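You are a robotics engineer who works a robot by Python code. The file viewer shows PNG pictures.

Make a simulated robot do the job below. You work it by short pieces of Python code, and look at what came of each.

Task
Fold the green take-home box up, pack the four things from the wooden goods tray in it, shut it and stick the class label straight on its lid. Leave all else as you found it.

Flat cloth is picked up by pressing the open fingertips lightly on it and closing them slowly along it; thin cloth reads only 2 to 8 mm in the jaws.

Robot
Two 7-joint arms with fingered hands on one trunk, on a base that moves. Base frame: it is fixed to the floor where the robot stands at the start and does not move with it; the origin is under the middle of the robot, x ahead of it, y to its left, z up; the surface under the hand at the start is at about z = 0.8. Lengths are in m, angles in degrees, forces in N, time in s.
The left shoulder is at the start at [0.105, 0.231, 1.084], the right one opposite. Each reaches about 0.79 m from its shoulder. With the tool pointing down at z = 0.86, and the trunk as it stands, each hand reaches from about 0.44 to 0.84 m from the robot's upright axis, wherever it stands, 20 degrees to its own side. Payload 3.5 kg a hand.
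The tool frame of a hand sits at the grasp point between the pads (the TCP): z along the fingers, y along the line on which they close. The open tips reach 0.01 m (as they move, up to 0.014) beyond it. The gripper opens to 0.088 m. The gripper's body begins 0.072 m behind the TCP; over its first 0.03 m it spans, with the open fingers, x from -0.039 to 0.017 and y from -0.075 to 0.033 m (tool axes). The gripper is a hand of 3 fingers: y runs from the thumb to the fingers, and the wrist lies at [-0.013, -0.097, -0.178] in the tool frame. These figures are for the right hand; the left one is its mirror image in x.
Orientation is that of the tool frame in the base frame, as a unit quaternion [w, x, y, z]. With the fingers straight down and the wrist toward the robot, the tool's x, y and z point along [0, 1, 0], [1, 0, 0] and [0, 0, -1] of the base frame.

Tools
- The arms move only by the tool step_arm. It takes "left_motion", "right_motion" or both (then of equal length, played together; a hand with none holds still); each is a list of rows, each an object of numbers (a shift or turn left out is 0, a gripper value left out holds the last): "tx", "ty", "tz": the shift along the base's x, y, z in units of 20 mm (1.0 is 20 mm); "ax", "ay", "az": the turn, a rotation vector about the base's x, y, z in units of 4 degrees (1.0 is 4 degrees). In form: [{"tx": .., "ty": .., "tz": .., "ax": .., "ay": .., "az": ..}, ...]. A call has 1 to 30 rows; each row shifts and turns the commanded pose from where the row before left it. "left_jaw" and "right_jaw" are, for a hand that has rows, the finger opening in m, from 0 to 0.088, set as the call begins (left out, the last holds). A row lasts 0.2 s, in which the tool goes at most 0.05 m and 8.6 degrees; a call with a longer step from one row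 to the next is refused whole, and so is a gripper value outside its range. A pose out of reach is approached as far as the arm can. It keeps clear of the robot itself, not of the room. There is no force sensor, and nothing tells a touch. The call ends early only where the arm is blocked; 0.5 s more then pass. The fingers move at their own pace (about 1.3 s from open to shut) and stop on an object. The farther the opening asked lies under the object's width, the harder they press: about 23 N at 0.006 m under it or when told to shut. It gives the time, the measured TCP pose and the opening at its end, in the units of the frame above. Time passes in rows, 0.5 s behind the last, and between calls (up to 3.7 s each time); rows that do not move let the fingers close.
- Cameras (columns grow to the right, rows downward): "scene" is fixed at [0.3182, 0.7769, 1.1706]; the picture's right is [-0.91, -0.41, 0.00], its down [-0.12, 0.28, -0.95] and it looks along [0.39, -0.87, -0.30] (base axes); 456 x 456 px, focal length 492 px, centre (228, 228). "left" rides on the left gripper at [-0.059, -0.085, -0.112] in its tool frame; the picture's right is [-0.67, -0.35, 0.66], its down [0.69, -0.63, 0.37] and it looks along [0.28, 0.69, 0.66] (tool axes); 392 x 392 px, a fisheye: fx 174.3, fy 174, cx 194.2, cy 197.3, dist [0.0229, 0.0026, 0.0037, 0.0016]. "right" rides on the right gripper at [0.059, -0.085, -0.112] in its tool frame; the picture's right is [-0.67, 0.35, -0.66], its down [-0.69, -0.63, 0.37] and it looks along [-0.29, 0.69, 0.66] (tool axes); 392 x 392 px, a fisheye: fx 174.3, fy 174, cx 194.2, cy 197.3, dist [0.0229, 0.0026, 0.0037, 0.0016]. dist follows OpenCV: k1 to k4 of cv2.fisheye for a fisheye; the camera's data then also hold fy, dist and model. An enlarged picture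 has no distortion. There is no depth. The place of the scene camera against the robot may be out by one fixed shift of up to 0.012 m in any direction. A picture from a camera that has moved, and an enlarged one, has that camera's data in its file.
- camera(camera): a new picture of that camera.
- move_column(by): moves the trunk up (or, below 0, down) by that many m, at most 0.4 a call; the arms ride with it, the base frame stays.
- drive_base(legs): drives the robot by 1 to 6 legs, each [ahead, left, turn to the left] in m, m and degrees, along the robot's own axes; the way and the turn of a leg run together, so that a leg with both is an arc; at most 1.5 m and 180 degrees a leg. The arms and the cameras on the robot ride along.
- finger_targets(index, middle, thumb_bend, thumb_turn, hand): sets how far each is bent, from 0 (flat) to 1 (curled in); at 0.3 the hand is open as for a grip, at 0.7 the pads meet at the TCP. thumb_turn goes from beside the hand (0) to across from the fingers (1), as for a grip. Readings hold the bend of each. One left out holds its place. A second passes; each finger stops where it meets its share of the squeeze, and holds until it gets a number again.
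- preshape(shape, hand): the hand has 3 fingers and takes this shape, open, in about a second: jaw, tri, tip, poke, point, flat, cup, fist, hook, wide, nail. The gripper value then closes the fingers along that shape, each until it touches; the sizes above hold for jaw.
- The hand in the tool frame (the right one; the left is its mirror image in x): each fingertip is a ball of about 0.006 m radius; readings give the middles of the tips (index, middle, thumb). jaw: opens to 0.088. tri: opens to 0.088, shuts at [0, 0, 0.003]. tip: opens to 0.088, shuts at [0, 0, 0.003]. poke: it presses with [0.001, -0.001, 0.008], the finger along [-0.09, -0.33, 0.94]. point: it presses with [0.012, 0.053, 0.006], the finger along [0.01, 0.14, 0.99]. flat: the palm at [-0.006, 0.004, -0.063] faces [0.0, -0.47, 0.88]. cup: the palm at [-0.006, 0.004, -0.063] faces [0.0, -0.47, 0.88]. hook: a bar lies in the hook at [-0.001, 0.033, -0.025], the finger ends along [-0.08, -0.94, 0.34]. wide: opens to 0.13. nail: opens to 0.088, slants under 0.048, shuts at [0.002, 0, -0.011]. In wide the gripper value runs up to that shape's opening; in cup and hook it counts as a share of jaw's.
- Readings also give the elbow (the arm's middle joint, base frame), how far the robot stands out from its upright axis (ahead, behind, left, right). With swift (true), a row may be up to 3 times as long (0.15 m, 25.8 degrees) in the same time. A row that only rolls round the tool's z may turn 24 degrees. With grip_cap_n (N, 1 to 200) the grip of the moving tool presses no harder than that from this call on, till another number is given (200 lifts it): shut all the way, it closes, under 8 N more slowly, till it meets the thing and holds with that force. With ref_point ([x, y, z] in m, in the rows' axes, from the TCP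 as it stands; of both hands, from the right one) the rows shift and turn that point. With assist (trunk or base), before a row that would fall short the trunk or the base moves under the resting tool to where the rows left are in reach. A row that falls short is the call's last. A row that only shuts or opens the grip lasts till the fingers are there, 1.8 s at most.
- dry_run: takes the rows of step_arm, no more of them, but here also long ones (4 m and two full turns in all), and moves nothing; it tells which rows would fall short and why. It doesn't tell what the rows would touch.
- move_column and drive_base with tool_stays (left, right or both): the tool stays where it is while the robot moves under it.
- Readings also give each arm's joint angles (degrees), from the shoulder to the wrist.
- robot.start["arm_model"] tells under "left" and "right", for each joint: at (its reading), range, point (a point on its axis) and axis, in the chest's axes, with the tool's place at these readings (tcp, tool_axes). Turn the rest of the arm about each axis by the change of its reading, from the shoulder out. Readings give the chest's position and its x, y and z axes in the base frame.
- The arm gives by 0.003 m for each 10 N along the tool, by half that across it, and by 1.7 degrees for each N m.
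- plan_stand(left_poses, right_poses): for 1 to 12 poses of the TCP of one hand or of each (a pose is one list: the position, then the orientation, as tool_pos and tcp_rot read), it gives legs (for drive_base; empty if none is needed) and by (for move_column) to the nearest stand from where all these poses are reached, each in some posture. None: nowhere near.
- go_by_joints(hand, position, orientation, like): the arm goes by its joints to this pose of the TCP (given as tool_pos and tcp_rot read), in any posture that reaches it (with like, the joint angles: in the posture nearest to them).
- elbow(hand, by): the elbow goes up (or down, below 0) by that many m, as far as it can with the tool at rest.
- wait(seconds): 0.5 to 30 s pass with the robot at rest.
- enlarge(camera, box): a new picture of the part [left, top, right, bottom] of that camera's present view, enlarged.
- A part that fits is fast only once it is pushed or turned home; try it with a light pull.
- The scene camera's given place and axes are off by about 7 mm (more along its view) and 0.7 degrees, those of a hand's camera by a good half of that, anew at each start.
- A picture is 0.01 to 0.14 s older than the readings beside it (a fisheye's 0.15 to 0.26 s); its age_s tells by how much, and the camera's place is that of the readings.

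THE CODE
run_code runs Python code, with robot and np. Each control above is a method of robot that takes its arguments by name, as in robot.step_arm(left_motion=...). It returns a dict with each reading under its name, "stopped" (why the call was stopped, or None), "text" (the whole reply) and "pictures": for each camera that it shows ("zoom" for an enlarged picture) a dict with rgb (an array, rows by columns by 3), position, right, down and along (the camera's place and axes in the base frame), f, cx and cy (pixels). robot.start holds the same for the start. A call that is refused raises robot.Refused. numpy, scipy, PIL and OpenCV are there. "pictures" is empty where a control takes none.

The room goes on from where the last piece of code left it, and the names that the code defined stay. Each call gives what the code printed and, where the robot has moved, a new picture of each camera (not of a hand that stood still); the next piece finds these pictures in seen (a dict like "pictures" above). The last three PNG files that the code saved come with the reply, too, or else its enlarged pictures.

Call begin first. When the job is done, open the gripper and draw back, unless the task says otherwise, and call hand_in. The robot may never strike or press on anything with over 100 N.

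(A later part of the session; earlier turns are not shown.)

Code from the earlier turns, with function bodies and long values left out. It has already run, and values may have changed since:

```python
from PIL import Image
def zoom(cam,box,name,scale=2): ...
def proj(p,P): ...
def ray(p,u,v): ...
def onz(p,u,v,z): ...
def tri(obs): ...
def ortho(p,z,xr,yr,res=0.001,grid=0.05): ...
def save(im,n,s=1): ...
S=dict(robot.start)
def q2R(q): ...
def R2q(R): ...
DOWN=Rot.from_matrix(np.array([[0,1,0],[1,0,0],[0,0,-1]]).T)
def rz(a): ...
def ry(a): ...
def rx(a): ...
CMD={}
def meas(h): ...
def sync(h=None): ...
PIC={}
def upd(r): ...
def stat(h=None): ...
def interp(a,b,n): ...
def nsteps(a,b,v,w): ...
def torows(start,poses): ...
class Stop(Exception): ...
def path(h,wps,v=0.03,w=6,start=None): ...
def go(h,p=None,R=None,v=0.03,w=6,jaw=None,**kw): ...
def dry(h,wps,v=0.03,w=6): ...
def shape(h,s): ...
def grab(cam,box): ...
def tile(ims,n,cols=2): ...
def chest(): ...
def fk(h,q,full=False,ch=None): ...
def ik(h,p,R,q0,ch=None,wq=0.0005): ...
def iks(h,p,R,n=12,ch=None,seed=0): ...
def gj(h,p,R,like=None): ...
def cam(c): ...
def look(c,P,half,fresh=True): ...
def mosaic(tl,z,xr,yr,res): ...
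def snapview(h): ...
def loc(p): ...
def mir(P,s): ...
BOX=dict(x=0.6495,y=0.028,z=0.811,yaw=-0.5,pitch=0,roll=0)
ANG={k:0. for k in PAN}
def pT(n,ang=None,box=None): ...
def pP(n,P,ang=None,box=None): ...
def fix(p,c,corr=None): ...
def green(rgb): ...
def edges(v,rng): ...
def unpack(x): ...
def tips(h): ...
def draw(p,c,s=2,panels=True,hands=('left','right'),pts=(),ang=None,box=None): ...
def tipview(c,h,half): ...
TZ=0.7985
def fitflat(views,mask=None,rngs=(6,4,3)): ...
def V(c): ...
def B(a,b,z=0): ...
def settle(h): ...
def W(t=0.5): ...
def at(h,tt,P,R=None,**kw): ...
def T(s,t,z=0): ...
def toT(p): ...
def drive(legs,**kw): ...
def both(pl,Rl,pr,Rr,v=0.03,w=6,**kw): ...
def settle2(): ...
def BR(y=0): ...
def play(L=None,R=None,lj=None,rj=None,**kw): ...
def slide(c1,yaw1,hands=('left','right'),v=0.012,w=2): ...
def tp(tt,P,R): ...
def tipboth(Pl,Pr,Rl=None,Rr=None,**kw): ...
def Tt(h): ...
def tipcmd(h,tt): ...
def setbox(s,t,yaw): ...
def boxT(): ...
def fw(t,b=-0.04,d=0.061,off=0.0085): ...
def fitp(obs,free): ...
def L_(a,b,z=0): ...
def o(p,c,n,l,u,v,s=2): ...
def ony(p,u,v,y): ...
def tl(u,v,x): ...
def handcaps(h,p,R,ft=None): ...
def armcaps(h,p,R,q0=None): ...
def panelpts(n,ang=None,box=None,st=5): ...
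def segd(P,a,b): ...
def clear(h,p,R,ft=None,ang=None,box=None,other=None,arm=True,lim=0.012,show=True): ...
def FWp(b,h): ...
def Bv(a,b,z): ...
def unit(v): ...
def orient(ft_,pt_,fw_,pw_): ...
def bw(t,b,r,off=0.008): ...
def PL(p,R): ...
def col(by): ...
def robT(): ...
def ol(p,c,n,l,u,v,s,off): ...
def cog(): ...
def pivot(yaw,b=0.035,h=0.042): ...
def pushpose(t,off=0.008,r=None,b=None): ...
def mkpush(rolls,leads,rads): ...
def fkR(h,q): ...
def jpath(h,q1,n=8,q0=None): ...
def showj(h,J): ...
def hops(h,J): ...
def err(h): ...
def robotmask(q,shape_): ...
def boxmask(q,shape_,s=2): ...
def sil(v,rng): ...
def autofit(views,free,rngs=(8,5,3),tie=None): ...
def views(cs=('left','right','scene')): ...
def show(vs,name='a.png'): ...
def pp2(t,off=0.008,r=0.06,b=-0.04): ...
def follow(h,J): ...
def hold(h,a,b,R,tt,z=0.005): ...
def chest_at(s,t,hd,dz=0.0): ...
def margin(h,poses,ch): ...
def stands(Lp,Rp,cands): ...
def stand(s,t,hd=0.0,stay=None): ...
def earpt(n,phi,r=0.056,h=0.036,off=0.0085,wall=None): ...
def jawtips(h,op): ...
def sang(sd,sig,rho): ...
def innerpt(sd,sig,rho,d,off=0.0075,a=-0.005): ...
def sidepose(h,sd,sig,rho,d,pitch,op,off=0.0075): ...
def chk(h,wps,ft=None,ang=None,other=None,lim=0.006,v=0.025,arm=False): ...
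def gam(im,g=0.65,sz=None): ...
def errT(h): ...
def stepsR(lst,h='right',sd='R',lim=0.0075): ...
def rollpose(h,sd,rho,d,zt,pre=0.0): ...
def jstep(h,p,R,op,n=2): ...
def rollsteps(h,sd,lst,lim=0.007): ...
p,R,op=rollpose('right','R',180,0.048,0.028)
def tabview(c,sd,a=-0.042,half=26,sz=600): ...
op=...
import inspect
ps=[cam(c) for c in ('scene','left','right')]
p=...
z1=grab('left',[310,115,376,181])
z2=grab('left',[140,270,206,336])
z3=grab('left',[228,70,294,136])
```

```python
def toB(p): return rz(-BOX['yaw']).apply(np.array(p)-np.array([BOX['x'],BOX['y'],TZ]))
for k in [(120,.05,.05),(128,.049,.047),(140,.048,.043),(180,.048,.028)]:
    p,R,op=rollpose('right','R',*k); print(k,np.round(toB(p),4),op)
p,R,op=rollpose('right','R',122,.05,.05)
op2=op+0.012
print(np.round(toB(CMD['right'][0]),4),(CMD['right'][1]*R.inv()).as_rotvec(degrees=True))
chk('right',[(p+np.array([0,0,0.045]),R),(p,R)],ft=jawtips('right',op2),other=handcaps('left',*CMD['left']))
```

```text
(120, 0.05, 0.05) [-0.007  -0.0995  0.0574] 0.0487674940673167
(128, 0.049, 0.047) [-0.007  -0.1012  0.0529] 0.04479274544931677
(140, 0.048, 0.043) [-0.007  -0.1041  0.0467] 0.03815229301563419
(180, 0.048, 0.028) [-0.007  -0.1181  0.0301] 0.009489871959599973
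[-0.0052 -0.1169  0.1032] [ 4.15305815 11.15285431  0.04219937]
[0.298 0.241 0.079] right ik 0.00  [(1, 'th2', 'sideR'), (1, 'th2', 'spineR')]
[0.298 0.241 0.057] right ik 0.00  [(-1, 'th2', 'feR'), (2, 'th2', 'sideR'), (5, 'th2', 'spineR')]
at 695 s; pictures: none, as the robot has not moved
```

```python
p1=p+Bv(0,-0.003,0)
go('right',p1+np.array([0,0,0.05]),R,jaw=0.07); W(0.6) if False else None
go('right',p1,R,v=0.008); print(errT('right'))
rollsteps('right','R',[(128,.049,.047),(140,.048,.043),(150,.047,.040),(160,.047,.036),(169,.048,.032)])
ims=[tabview('left','R',-0.042),tabview('left','R',0.042)]
p,R,op=rollpose('right','R',180,.048,.028); jstep('right',p,R,0.012); jstep('right',p,R,0.0,n=4)
print(S['right_opening'],errT('right'),np.round([toB(t) for t in tips('right')],4))
ims+=[tabview('left','R',-0.042),tabview('left','R',0.042)]
tile(ims,'t.png')
```

```text
[0.2 2.1 2.3]
(128, 0.049, 0.047) op 0.0448 0.0487 [-0.4  3.1  2.1] [[28.0, 3.0], [28.0, 3.0], [-31.0, 3.0]]
(140, 0.048, 0.043) op 0.0382 0.0317 [-1.3  2.4  2.3] [[20.0, 3.0], [19.0, 3.0], [-23.0, 2.0]]
(150, 0.047, 0.04) op 0.0317 0.0309 [0.2 1.8 2.4] [[19.0, 2.0], [19.0, 2.0], [-23.0, 2.0]]
(160, 0.047, 0.036) op 0.0250 0.0242 [-0.8  2.3  2.8] [[14.0, 2.0], [15.0, 1.0], [-16.0, 2.0]]
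(169, 0.048, 0.032) op 0.0185 0.0184 [-1.8  2.6  4.3] [[9.0, 1.0], [10.0, 3.0], [-11.0, 2.0]]
0.0082 [0.4 2.1 5.5] [[-0.0153 -0.1111  0.0324]
 [ 0.0002 -0.1094  0.0332]
 [-0.0099 -0.1269  0.0354]]
at 705 s; pictures: scene, right, t.png
```

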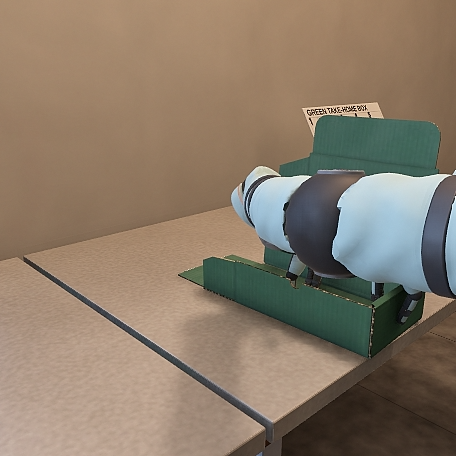

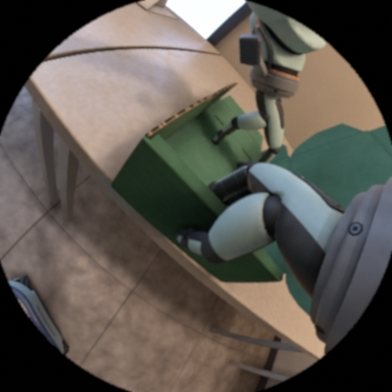

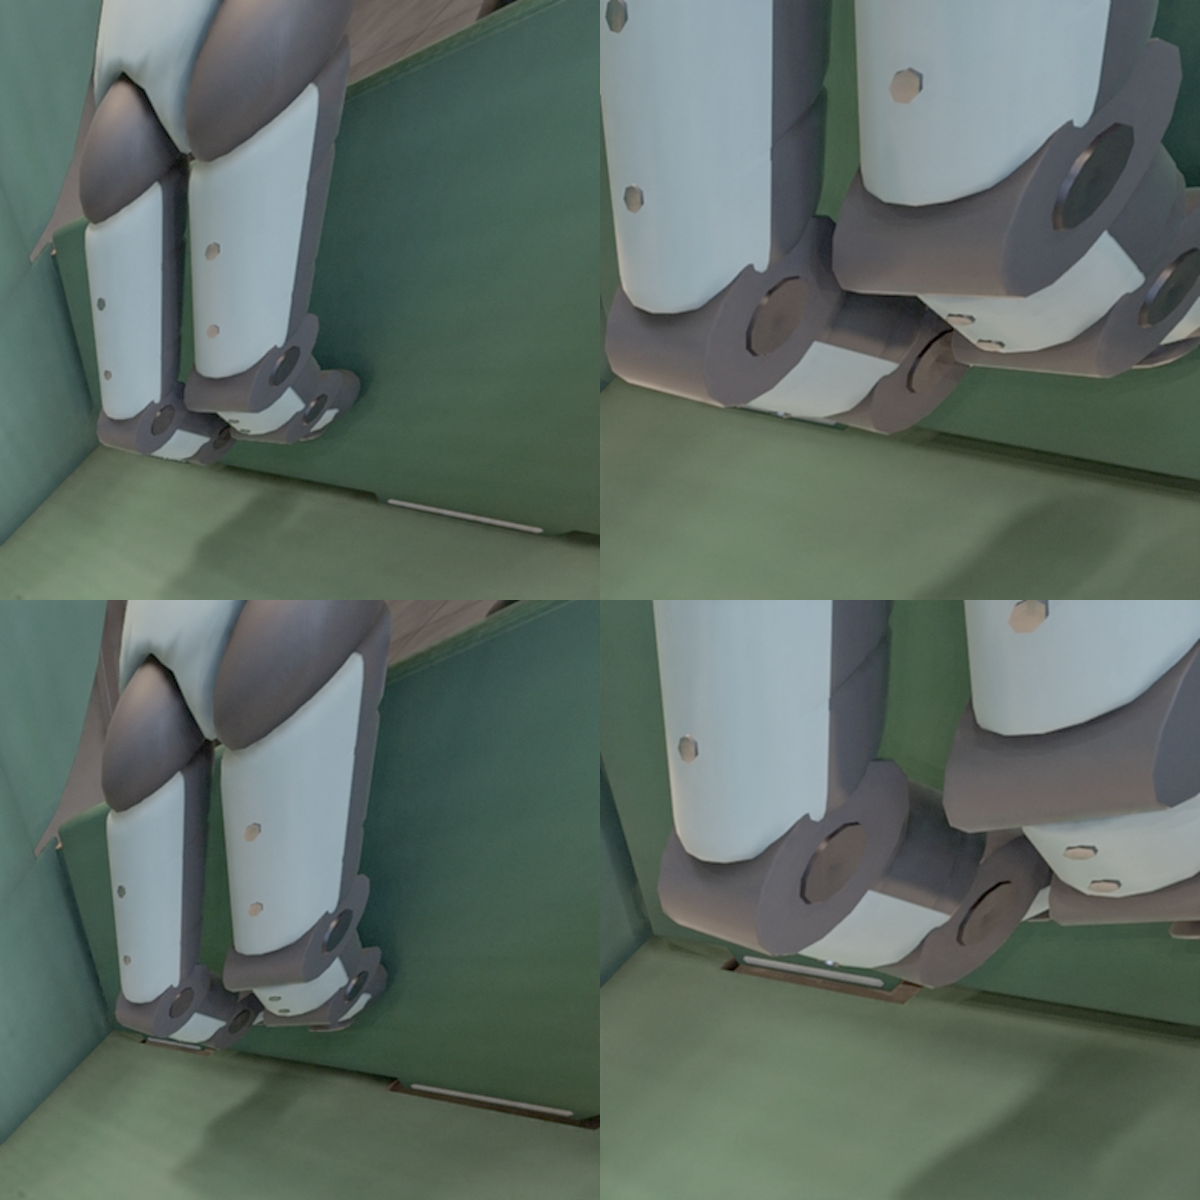

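```python
p=cam('left'); print(proj(p,B(-0.042,-0.115,0.004)),proj(p,B(0.042,-0.115,0.004)))
z=look('left',B(-0.042,-0.115,0.004),16); print(z['rgb'].shape,z['f'])
save(gam(z['rgb'],0.55,900),'t.png')
q=fix(z,'left'); 
for nm,P in [('slot in',B(-0.042,-0.114,0.003)),('slot out',B(-0.042,-0.118,0.003)),('up3',B(-0.042,-0.114,0.006))]: print(nm,proj(q,P)*900/z['rgb'].shape[0])
print(np.round(toB(z['position']),3))
print(errT('left'),errT('right'))
```

```text
[384.52258164 133.43924874] [307.05040586  93.61193783]
(392, 392, 3) 225.2
slot in [724.13274557 779.96725801]
slot out [760.27213184 755.78141222]
up3 [735.77188306 763.24161932]
[-0.079 -0.014  0.125]
[-0.4 -3.1  5.5] [0.4 2.1 5.5]
at 705 s; pictures: t.png
```

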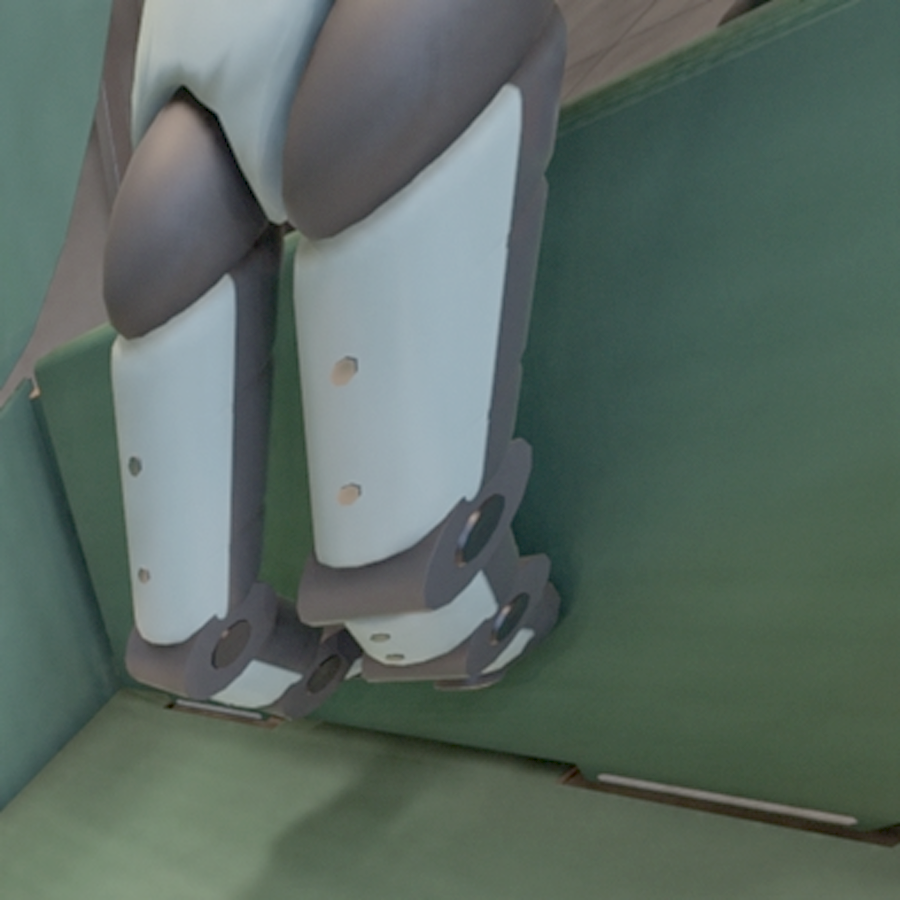

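```python
RC=handcaps('right',*CMD['right'])
ANG.update(sideR=90,spineR=90,innerR=90)
ft=jawtips('left',0.03); print(ft)
for yaw in (0,-20,-40,-60):
  for a in (-0.05,-0.06):
    R=rz(BOX['yaw']+90+yaw)*DOWN
    p=tp(ft[:2].mean(0),B(a,-0.1165,0.08),R)
    print(yaw,a,end=' '); clear('left',p,R,ft,other=RC+armcaps('right',*CMD['right'])[0],lim=0.02)
print(CMD['left'][1].as_rotvec(degrees=True), (CMD['left'][1]*DOWN.inv()).as_rotvec(degrees=True))
```

```text
[[-0.005  0.021  0.003]
 [ 0.009  0.021  0.003]
 [ 0.    -0.021  0.002]]
0 -0.05 left ik 0.00 [128, 62, -119, 126, 87, -83, 146] [(-35, 'cam', 'other-fore'), (-30, 'cam', 'other-wrist'), (-20, 'wrist', 'other-fore'), (-17, 'wrist', 'other-wrist'), (-16, 'flange', 'other-cam'), (-14, 'flange', 'other-fore'), (-11, 'flange', 'other-wrist'), (-5, 'wrist', 'other-cam'), (-2, 'fore', 'other-fore')]
0 -0.06 left ik 0.00 [115, 68, -104, 127, 89, -95, 146] [(-32, 'cam', 'other-fore'), (-29, 'cam', 'other-wrist'), (-12, 'flange', 'other-cam'), (-10, 'wrist', 'other-fore'), (-7, 'wrist', 'other-wrist'), (-4, 'flange', 'other-fore'), (-2, 'idx2', 'innerR'), (-2, 'idx2', 'spineR'), (-2, 'mid2', 'innerR')]
-20 -0.05 left ik 0.00 [96, 75, -83, 130, 80, -89, 118] [(-8, 'cam', 'other-fore'), (-5, 'cam', 'other-wrist'), (-2, 'flange', 'other-cam'), (-2, 'idx2', 'sideR'), (-2, 'idx2', 'spineR'), (-2, 'mid2', 'innerR'), (-2, 'mid2', 'spineR'), (-1, 'idx2', 'innerR'), (1, 'mid2', 'sideR')]
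-20 -0.06 left ik 0.00 [92, 76, -79, 131, 80, -90, 117] [(-2, 'idx2', 'sideR'), (-2, 'idx2', 'spineR'), (-2, 'mid2', 'innerR'), (-2, 'mid2', 'spineR'), (-1, 'cam', 'other-fore'), (-1, 'idx2', 'innerR'), (1, 'mid2', 'sideR'), (2, 'cam', 'other-wrist'), (2, 'th1', 'other-cam')]
-40 -0.05 left ik 0.00 [88, 81, -75, 129, 77, -71, 86] [(-2, 'idx2', 'sideR'), (-2, 'idx2', 'spineR'), (-2, 'mid2', 'innerR'), (-2, 'mid2', 'spineR'), (0, 'idx2', 'innerR'), (3, 'idx2', 'feR'), (3, 'mid2', 'sideR'), (6, 'mid2', 'feR'), (8, 'idx1', 'other-palm')]
-40 -0.06 left ik 0.00 [93, 84, -82, 130, 76, -67, 85] [(-2, 'idx2', 'sideR'), (-2, 'idx2', 'spineR'), (-2, 'mid2', 'innerR'), (-2, 'mid2', 'spineR'), (0, 'idx2', 'innerR'), (2, 'idx2', 'feR'), (3, 'mid2', 'sideR'), (5, 'mid2', 'feR'), (7, 'mid2', 'front')]
-60 -0.05 left ik 0.00 [77, 84, -64, 124, 88, -59, 49] [(-2, 'idx2', 'sideR'), (-2, 'idx2', 'spineR'), (-1, 'mid2', 'innerR'), (-1, 'mid2', 'spineR'), (1, 'idx2', 'innerR'), (2, 'idx2', 'feR'), (4, 'mid2', 'sideR'), (6, 'idx1', 'other-palm'), (7, 'idx2', 'other-palm')]
-60 -0.06 left ik 0.00 [76, 86, -64, 124, 88, -57, 47] [(-2, 'idx2', 'sideR'), (-2, 'idx2', 'spineR'), (-1, 'mid2', 'innerR'), (-1, 'mid2', 'spineR'), (1, 'idx2', 'innerR'), (2, 'idx2', 'feR'), (4, 'mid2', 'sideR'), (6, 'mid2', 'feR'), (9, 'mid2', 'front')]
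[177.95781756 -27.03729217   0.        ] [-2.41559202e-17 -2.41559202e-17 -1.07277866e+02]
at 705 s; pictures: none, as the robot has not moved
```

```python
RA=RC+armcaps('right',*CMD['right'])[0]
Rp=rz(BOX['yaw']+20)*DOWN
pp_=tp(ft[1],B(-0.062,-0.1158,0.092),Rp)
up=CMD['left'][0]+np.array([0,0,0.11])
clear('left',tp(ft[1],B(-0.062,-0.1158,0.078),Rp),Rp,ft,other=RA,lim=0.02)
wps=[(up,CMD['left'][1]),(pp_+np.array([0,0,0.03]),Rp),(pp_,Rp)]
chk('left',wps,ft=ft,other=RA,lim=0.008)
print(dry('left',wps))
```

```text
left ik 0.00 [80, 87, -70, 122, 97, -50, 28] [(-4, 'mid2', 'innerR'), (-4, 'mid2', 'spineR'), (-1, 'mid2', 'sideR'), (0, 'idx2', 'sideR'), (0, 'idx2', 'spineR'), (1, 'mid2', 'feR'), (3, 'idx2', 'feR'), (6, 'idx2', 'innerR'), (9, 'mid2', 'front')]
every row is in reach
left fingertips at the last pose, as now bent (base frame): [[0.357, 0.152, 0.891], [0.371, 0.155, 0.891], [0.363, 0.213, 0.892]]
{'stopped': None, 'text': 'every row is in reach\nleft fingertips at the last pose, as now bent (base frame): [[0.357, 0.152, 0.891], [0.371, 0.155, 0.891], [0.363, 0.213, 0.892]]', 'every row is in reach': '', 'left fingertips at the last pose, as now bent (base frame)': [[0.357, 0.152, 0.891], [0.371, 0.155, 0.891], [0.363, 0.213, 0.892]], 'pictures': {}}
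at 705 s; pictures: scene
```

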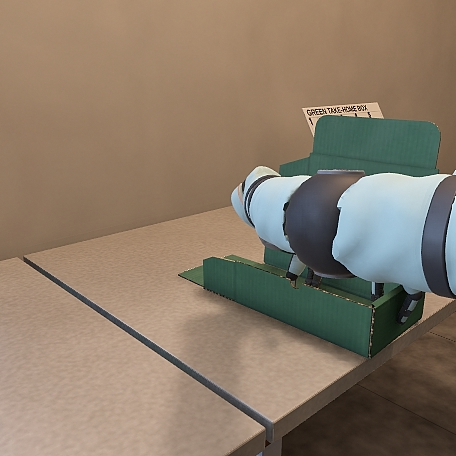

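```python
go('right',CMD['right'][0]+np.array([0,0,0.003]),v=0.003); print(errT('right'))
go('left',up,v=0.015,jaw=0.03); print(errT('right'))
go('left',pp_+np.array([0,0,0.03]),Rp,v=0.025); go('left',pp_,Rp,v=0.01); settle('left')
print(errT('left'),errT('right'),np.round([toB(t) for t in tips('left')],4),np.round([toB(t) for t in tips('right')],4))
a=look('left',B(-0.06,-0.118,0.06),45); b=look('right',B(-0.06,-0.118,0.075),60); c=look('scene',B(-0.05,-0.118,0.06),50)
tile([gam(x['rgb'],0.65,600) for x in (a,b,c)],'t.png')
```

```text
[1.1 0.9 3.4]
[2.2 1.5 2.9]
[1.8 0.2 1.1] [1.8 1.7 2.7] [[-0.0481 -0.1236  0.0929]
 [-0.0521 -0.1096  0.0932]
 [-0.1081 -0.141   0.0932]] [[-0.0133 -0.11    0.0338]
 [-0.0006 -0.1091  0.0349]
 [-0.0085 -0.1272  0.0347]]
at 717 s; pictures: scene, left, t.png
```

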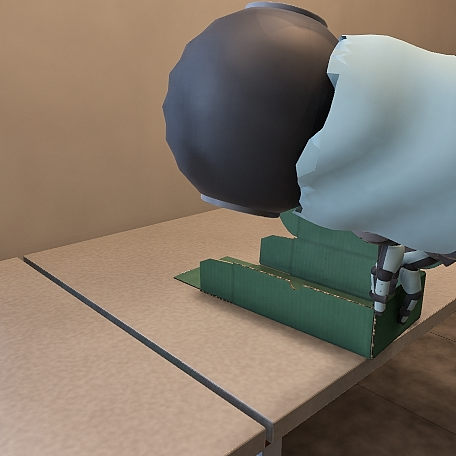

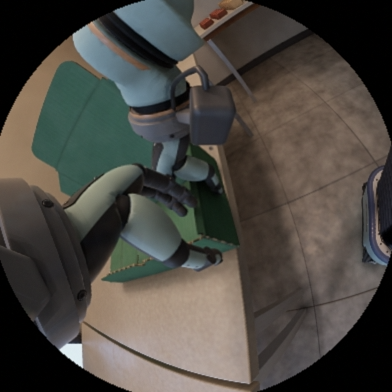

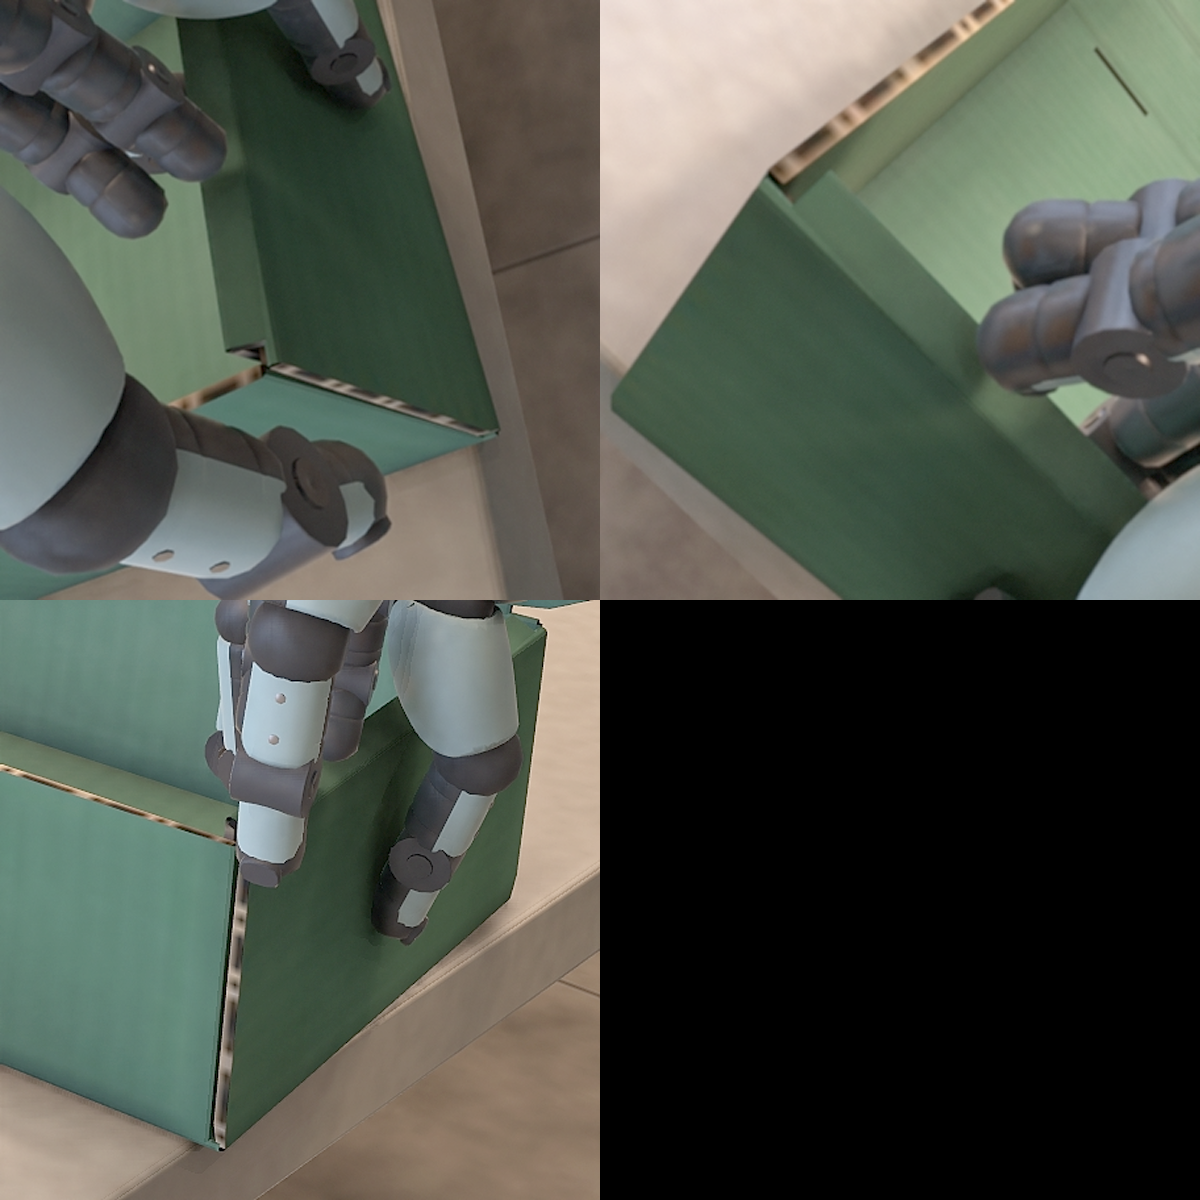

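```python
d=Bv(0,0.015,0)
Lp=interp(CMD['left'],(CMD['left'][0]+d+np.array([0,0,0.003]),CMD['left'][1]),5); Rp_=interp(CMD['right'],(CMD['right'][0]+d,CMD['right'][1]),5)
play(L=Lp,R=Rp_,lj=0.028)
BOX['x']+=d[0]; BOX['y']+=d[1]
print(S['left_opening'],errT('left'),errT('right'),np.round([toB(t) for t in tips('left')],4),np.round([toB(t) for t in tips('right')],4))
ims=[draw(look(c,B(-0.06,-0.118,0.07),h),c,s=1.53,panels=['spineR','front','sideR'],ang=dict(ANG,spineR=60,innerR=120)) for c,h in (('left',45),('right',60),('scene',50))]
tile([gam(x,0.65,600) for x in ims],'t.png')
```

```text
0.0285 [0.2 0.4 0.4] [2.7 1.9 1.8] [[-0.0592 -0.1292  0.0955]
 [-0.0637 -0.1159  0.0956]
 [-0.0977 -0.1379  0.0968]] [[-0.0151 -0.1103  0.0322]
 [-0.0007 -0.1083  0.034 ]
 [-0.0092 -0.1246  0.0352]]
at 720 s; pictures: scene, right, left, t.png
```

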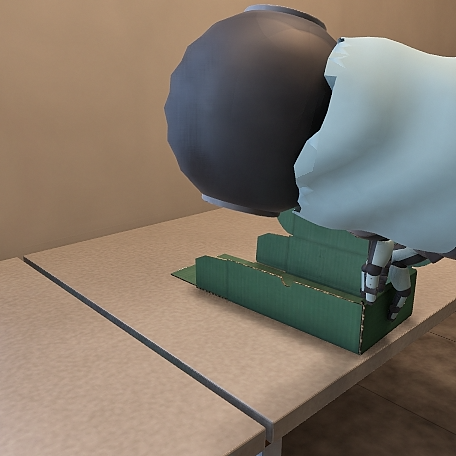

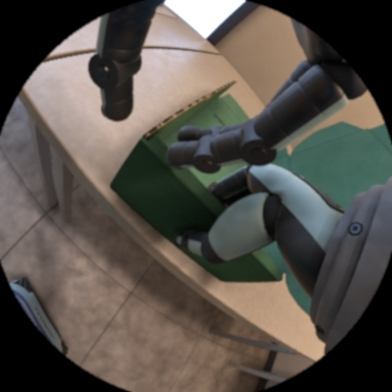

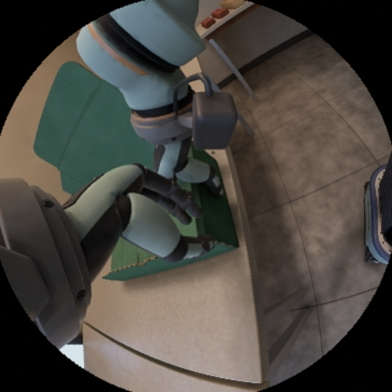

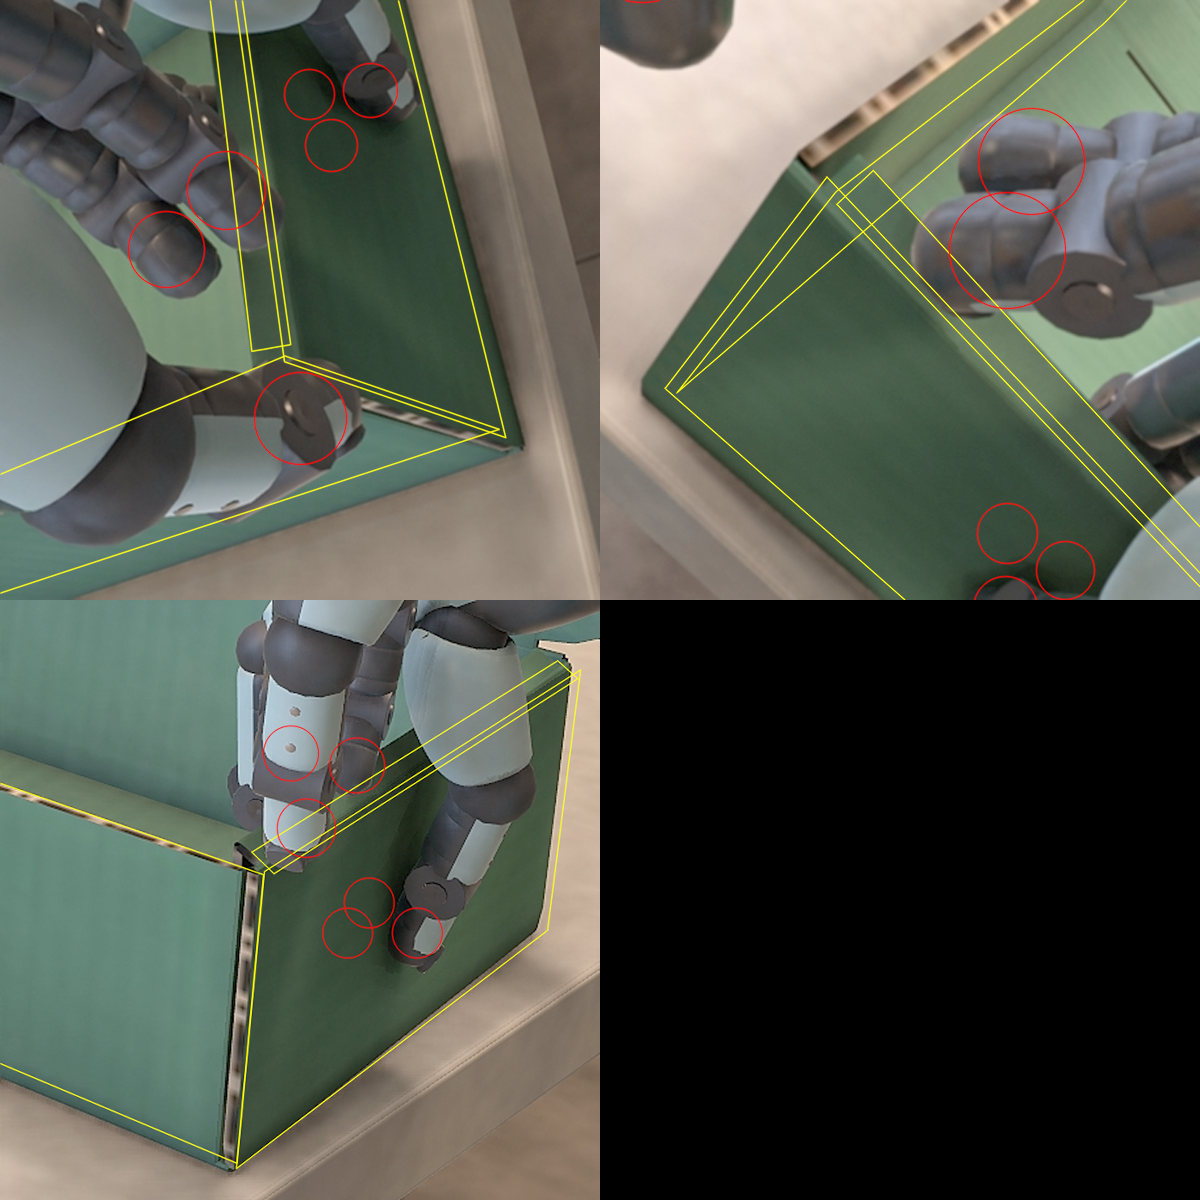

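```python
p0=tp(ft[1],B(-0.060,-0.1140,0.090),Rp)
go('left',p0,v=0.004)
ims=[]
for z in (0.086,0.083,0.080,0.077,0.074):
    go('left',p0+np.array([0,0,z-0.09]),v=0.002)
    e=errT('left'); print(z,e,errT('right'),np.round([toB(t) for t in tips('left')][:2],4).tolist())
    if z in (0.086,0.080,0.074): ims.append(gam(look('left',B(-0.076,-0.118,0.075),22)['rgb'],0.6,500)); ims.append(gam(look('scene',B(-0.076,-0.118,0.07),22)['rgb'],0.6,500))
    if e[2]>8.5: break
tile(ims,'t.png')
```

```text
0.086 [2.  0.6 0.5] [2.7 2.1 1.8] [[-0.0569, -0.1258, 0.0856], [-0.0613, -0.1117, 0.0865]]
0.083 [0.9 0.3 3. ] [2.6 2.1 1.8] [[-0.0567, -0.1269, 0.0852], [-0.0611, -0.1129, 0.086]]
0.08 [ 1.5 -1.5  5.1] [2.4 2.  1.7] [[-0.0549, -0.1264, 0.0843], [-0.0599, -0.1133, 0.0864]]
0.077 [ 1.5 -1.5  7.9] [2.2 2.  1.7] [[-0.0549, -0.1265, 0.0842], [-0.0598, -0.1133, 0.0863]]
0.074 [ 1.6 -1.4 10.1] [-0.1  3.4  0.4] [[-0.0549, -0.1262, 0.0835], [-0.0599, -0.113, 0.0856]]
at 725 s; pictures: scene, left, t.png
```

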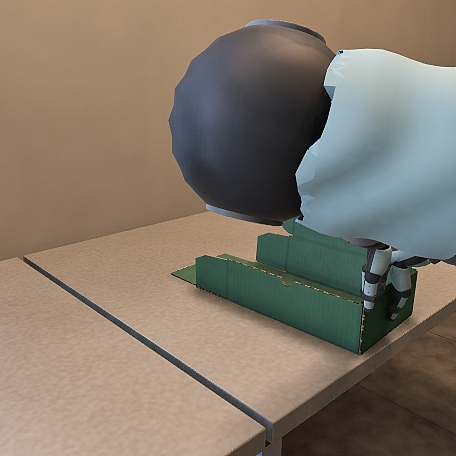

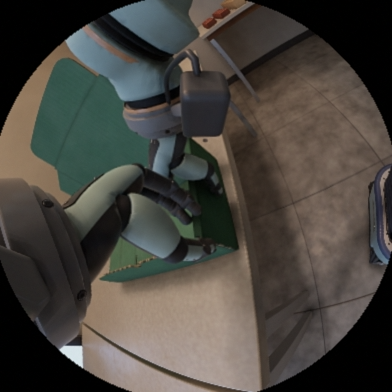

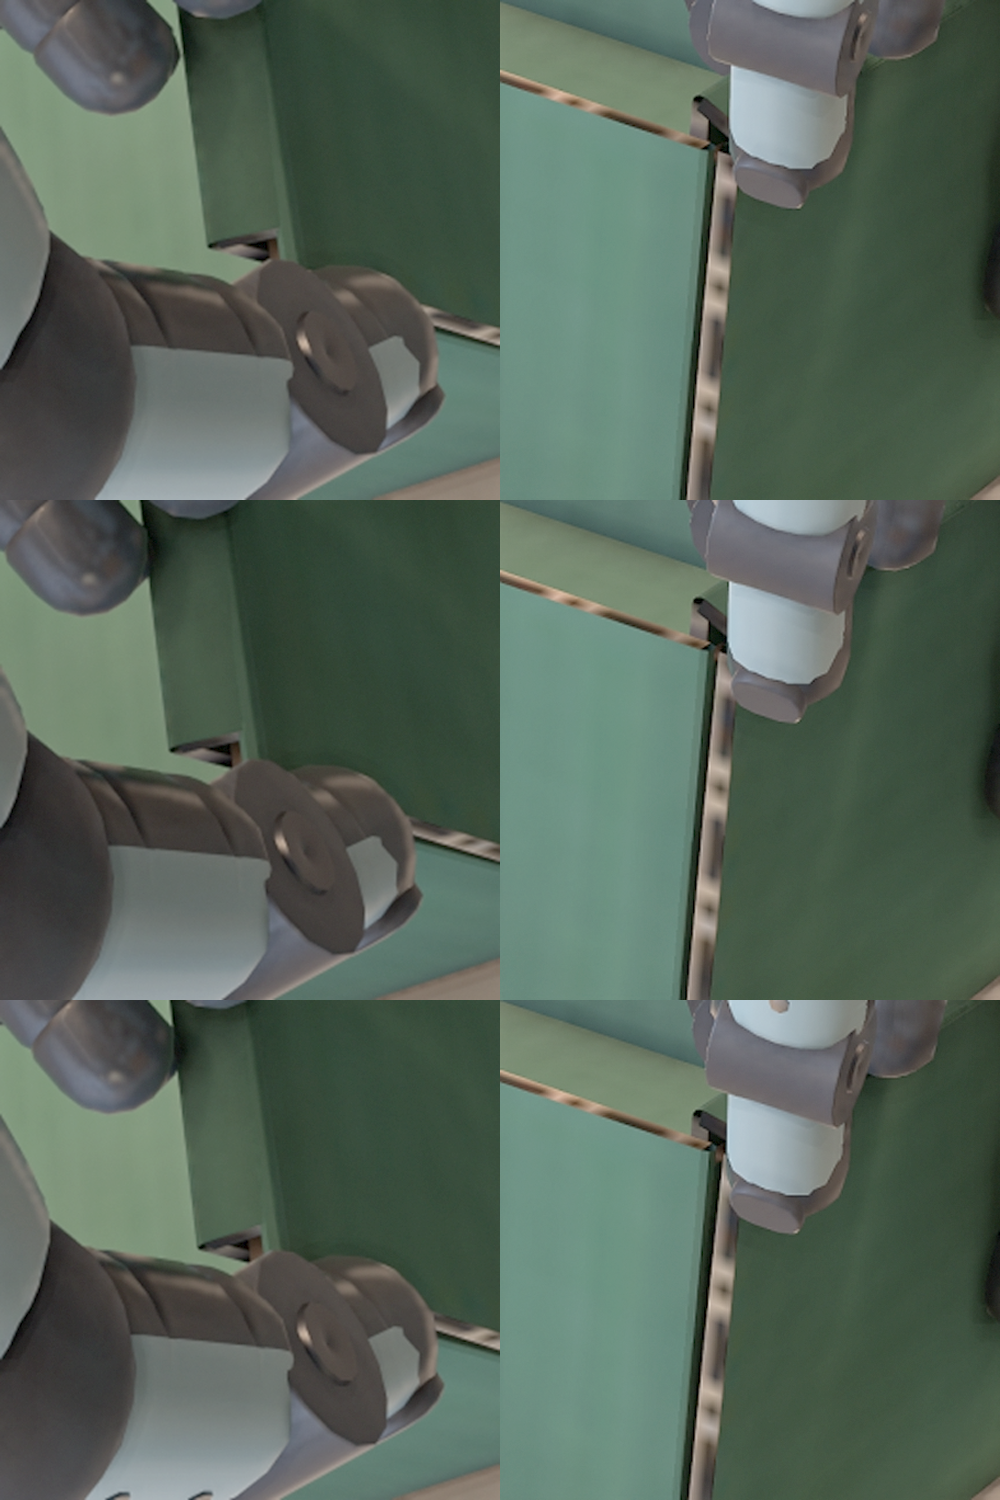

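```python
def sp(): return [gam(look('left',B(-0.076,-0.118,0.075),22)['rgb'],0.6,500),gam(look('scene',B(-0.076,-0.118,0.07),22)['rgb'],0.6,500)]
ims=[]
for cap in (12,7):
    play(R=[CMD['right']]*4,rj=0.0,grip_cap_n=cap)
    print(cap,S['right_opening'],errT('left'),errT('right'),np.round([toB(t) for t in tips('left')][:2],4).tolist(),np.round([toB(t) for t in tips('right')],4).tolist())
    ims+=sp()
tile(ims,'t.png')
```

```text
12 0.0099 [ 1.8 -0.  10.7] [-0.3  3.6  0.7] [[-0.0563, -0.126, 0.0841], [-0.0613, -0.1128, 0.0854]] [[-0.0153, -0.1107, 0.0301], [-0.0019, -0.11, 0.0321], [-0.011, -0.1275, 0.0341]]
7 0.0101 [2.1 0.3 9.6] [-0.1  3.8  0.9] [[-0.0566, -0.1257, 0.083], [-0.0609, -0.1119, 0.084]] [[-0.0155, -0.1104, 0.0304], [-0.0014, -0.1102, 0.0316], [-0.0104, -0.1277, 0.0329]]
at 727 s; pictures: scene, t.png
```

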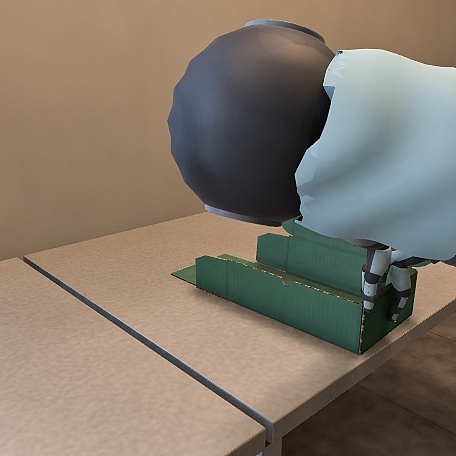

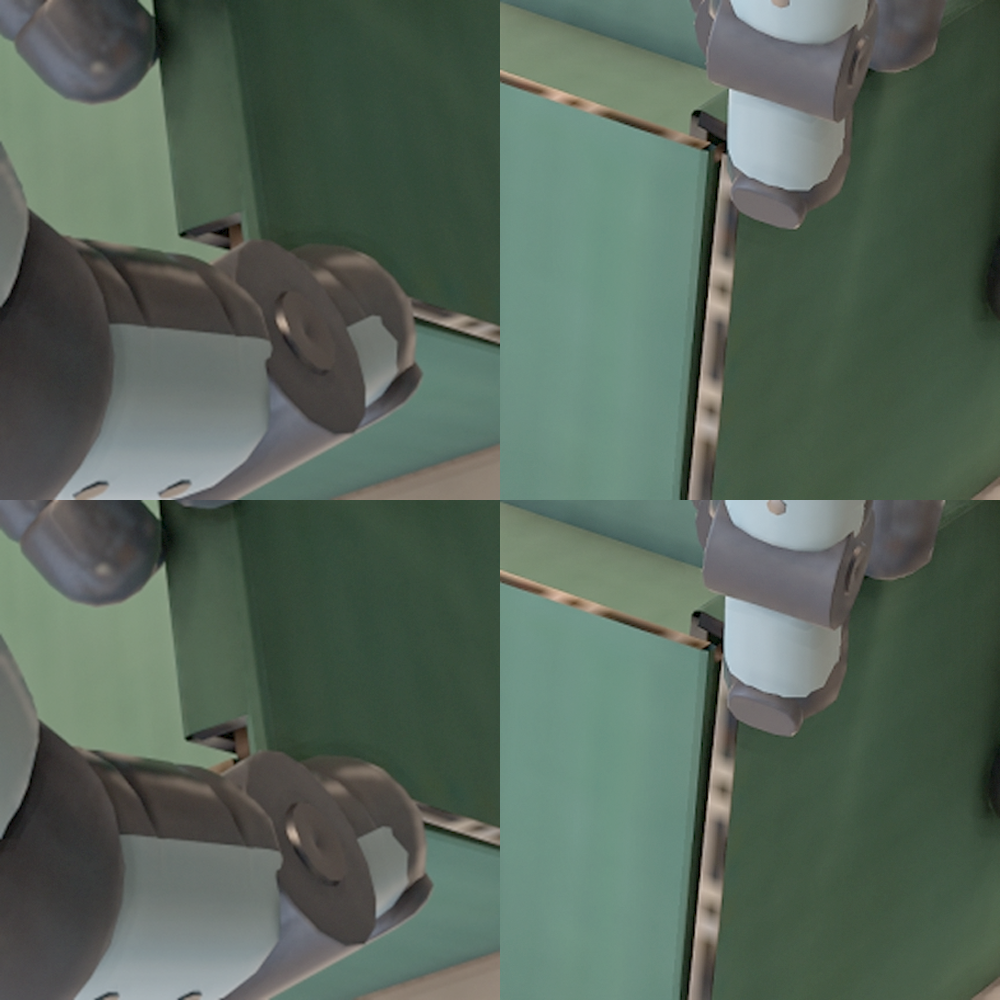

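```python
play(R=[CMD['right']]*4,rj=0.022)
print(S['right_opening'],errT('left'),errT('right'))
ims=sp()
go('left',CMD['left'][0]+np.array([0,0,0.014]),v=0.003); print(errT('left'))
ims+=sp()
go('left',CMD['left'][0]+np.array([0,0,0.03]),v=0.01)
Rv=rz(BOX['yaw']+3)*DOWN
go('left',B(0.0,0.05,0.12),Rv,v=0.03); go('left',B(0.01,0.05,0.05),v=0.02)
ims+=[tabview('left','R',-0.042,20,500),gam(look('scene',B(-0.0,-0.1,0.05),70)['rgb'],0.6,500)]
tile(ims,'t.png')
```

```text
0.0231 [2.1 0.8 9.1] [0.8 2.2 1.6]
[ 0.8 -0.8  0. ]
at 736 s; pictures: scene, right, left, t.png
```

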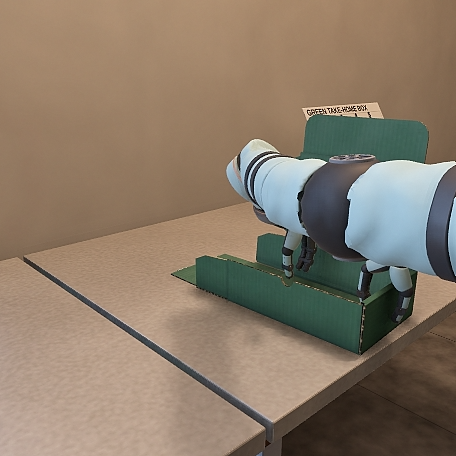

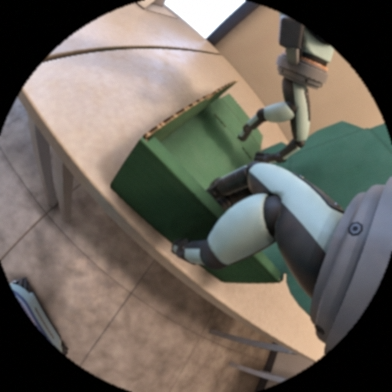

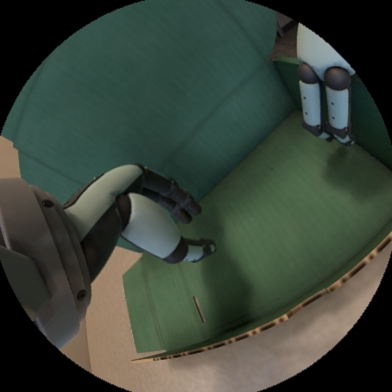

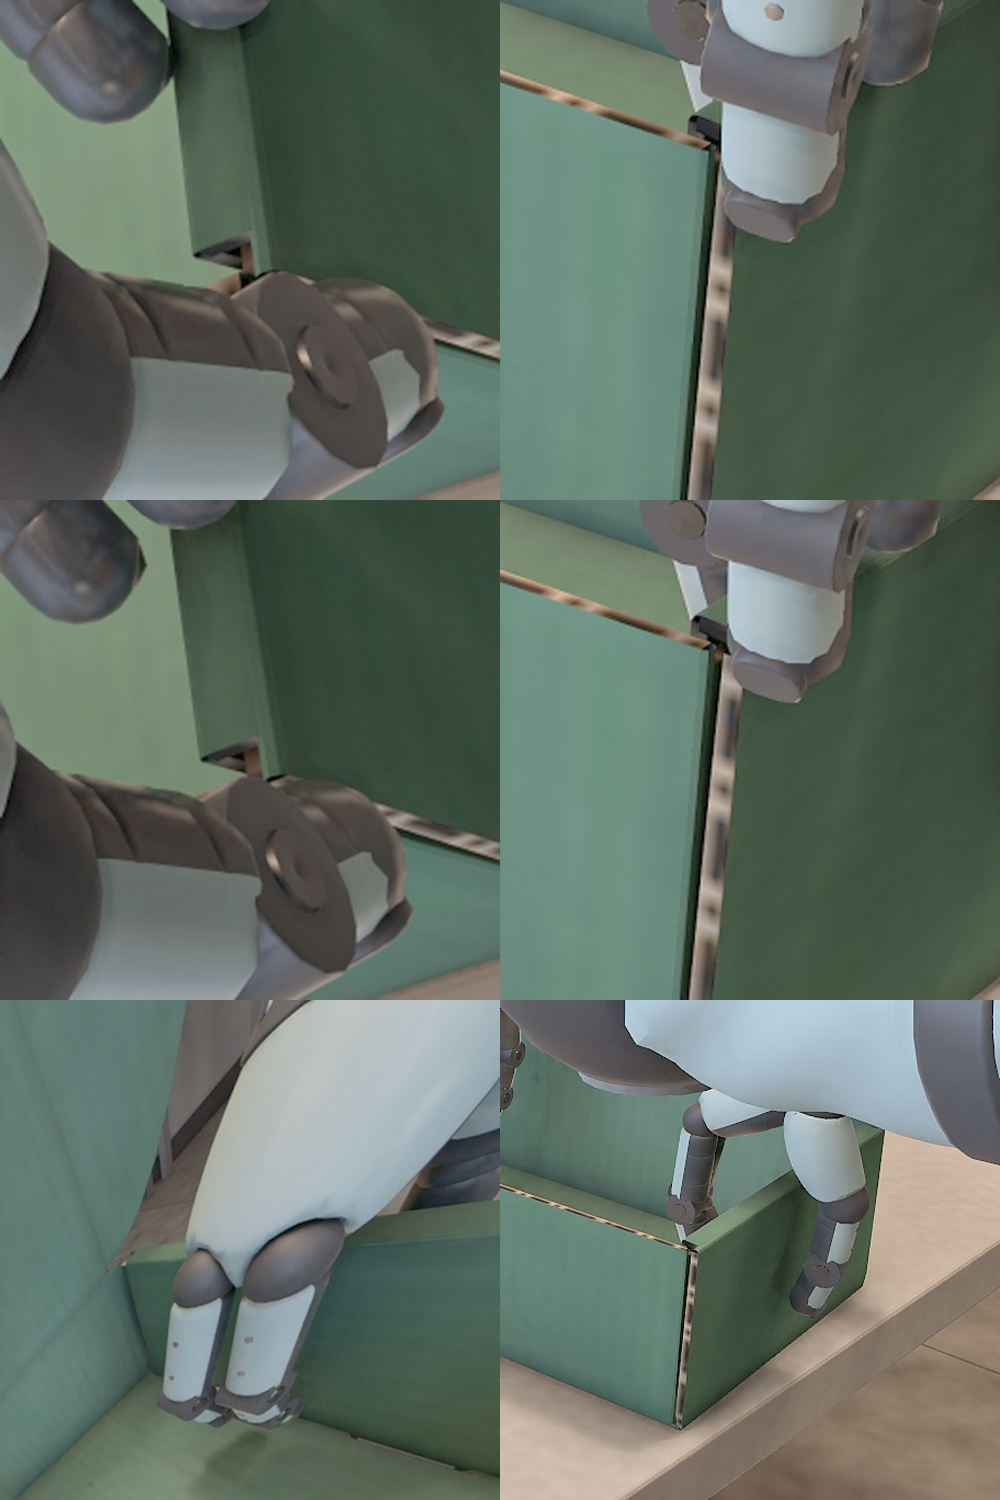

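```python
play(R=[CMD['right']]*3,rj=0.04,grip_cap_n=200)
go('right',CMD['right'][0]+np.array([0,0,0.08]),v=0.015)
go('left',B(0.03,0.03,0.02),v=0.02)
a=look('left',B(-0.042,-0.115,0.004),14); b=look('left',B(0.042,-0.115,0.004),14)
print(proj(PIC['left'],B(-0.042,-0.115,0.004)))
tile([gam(a['rgb'],0.55,700),gam(b['rgb'],0.55,700),gam(look('scene',B(-0.076,-0.118,0.07),22)['rgb'],0.6,700),gam(look('right',B(0.0,-0.118,0.06),90)['rgb'],0.6,700)],'t.png')
```

```text
[399.13308136 176.15996467]
at 742 s; pictures: scene, right, left, t.png
```

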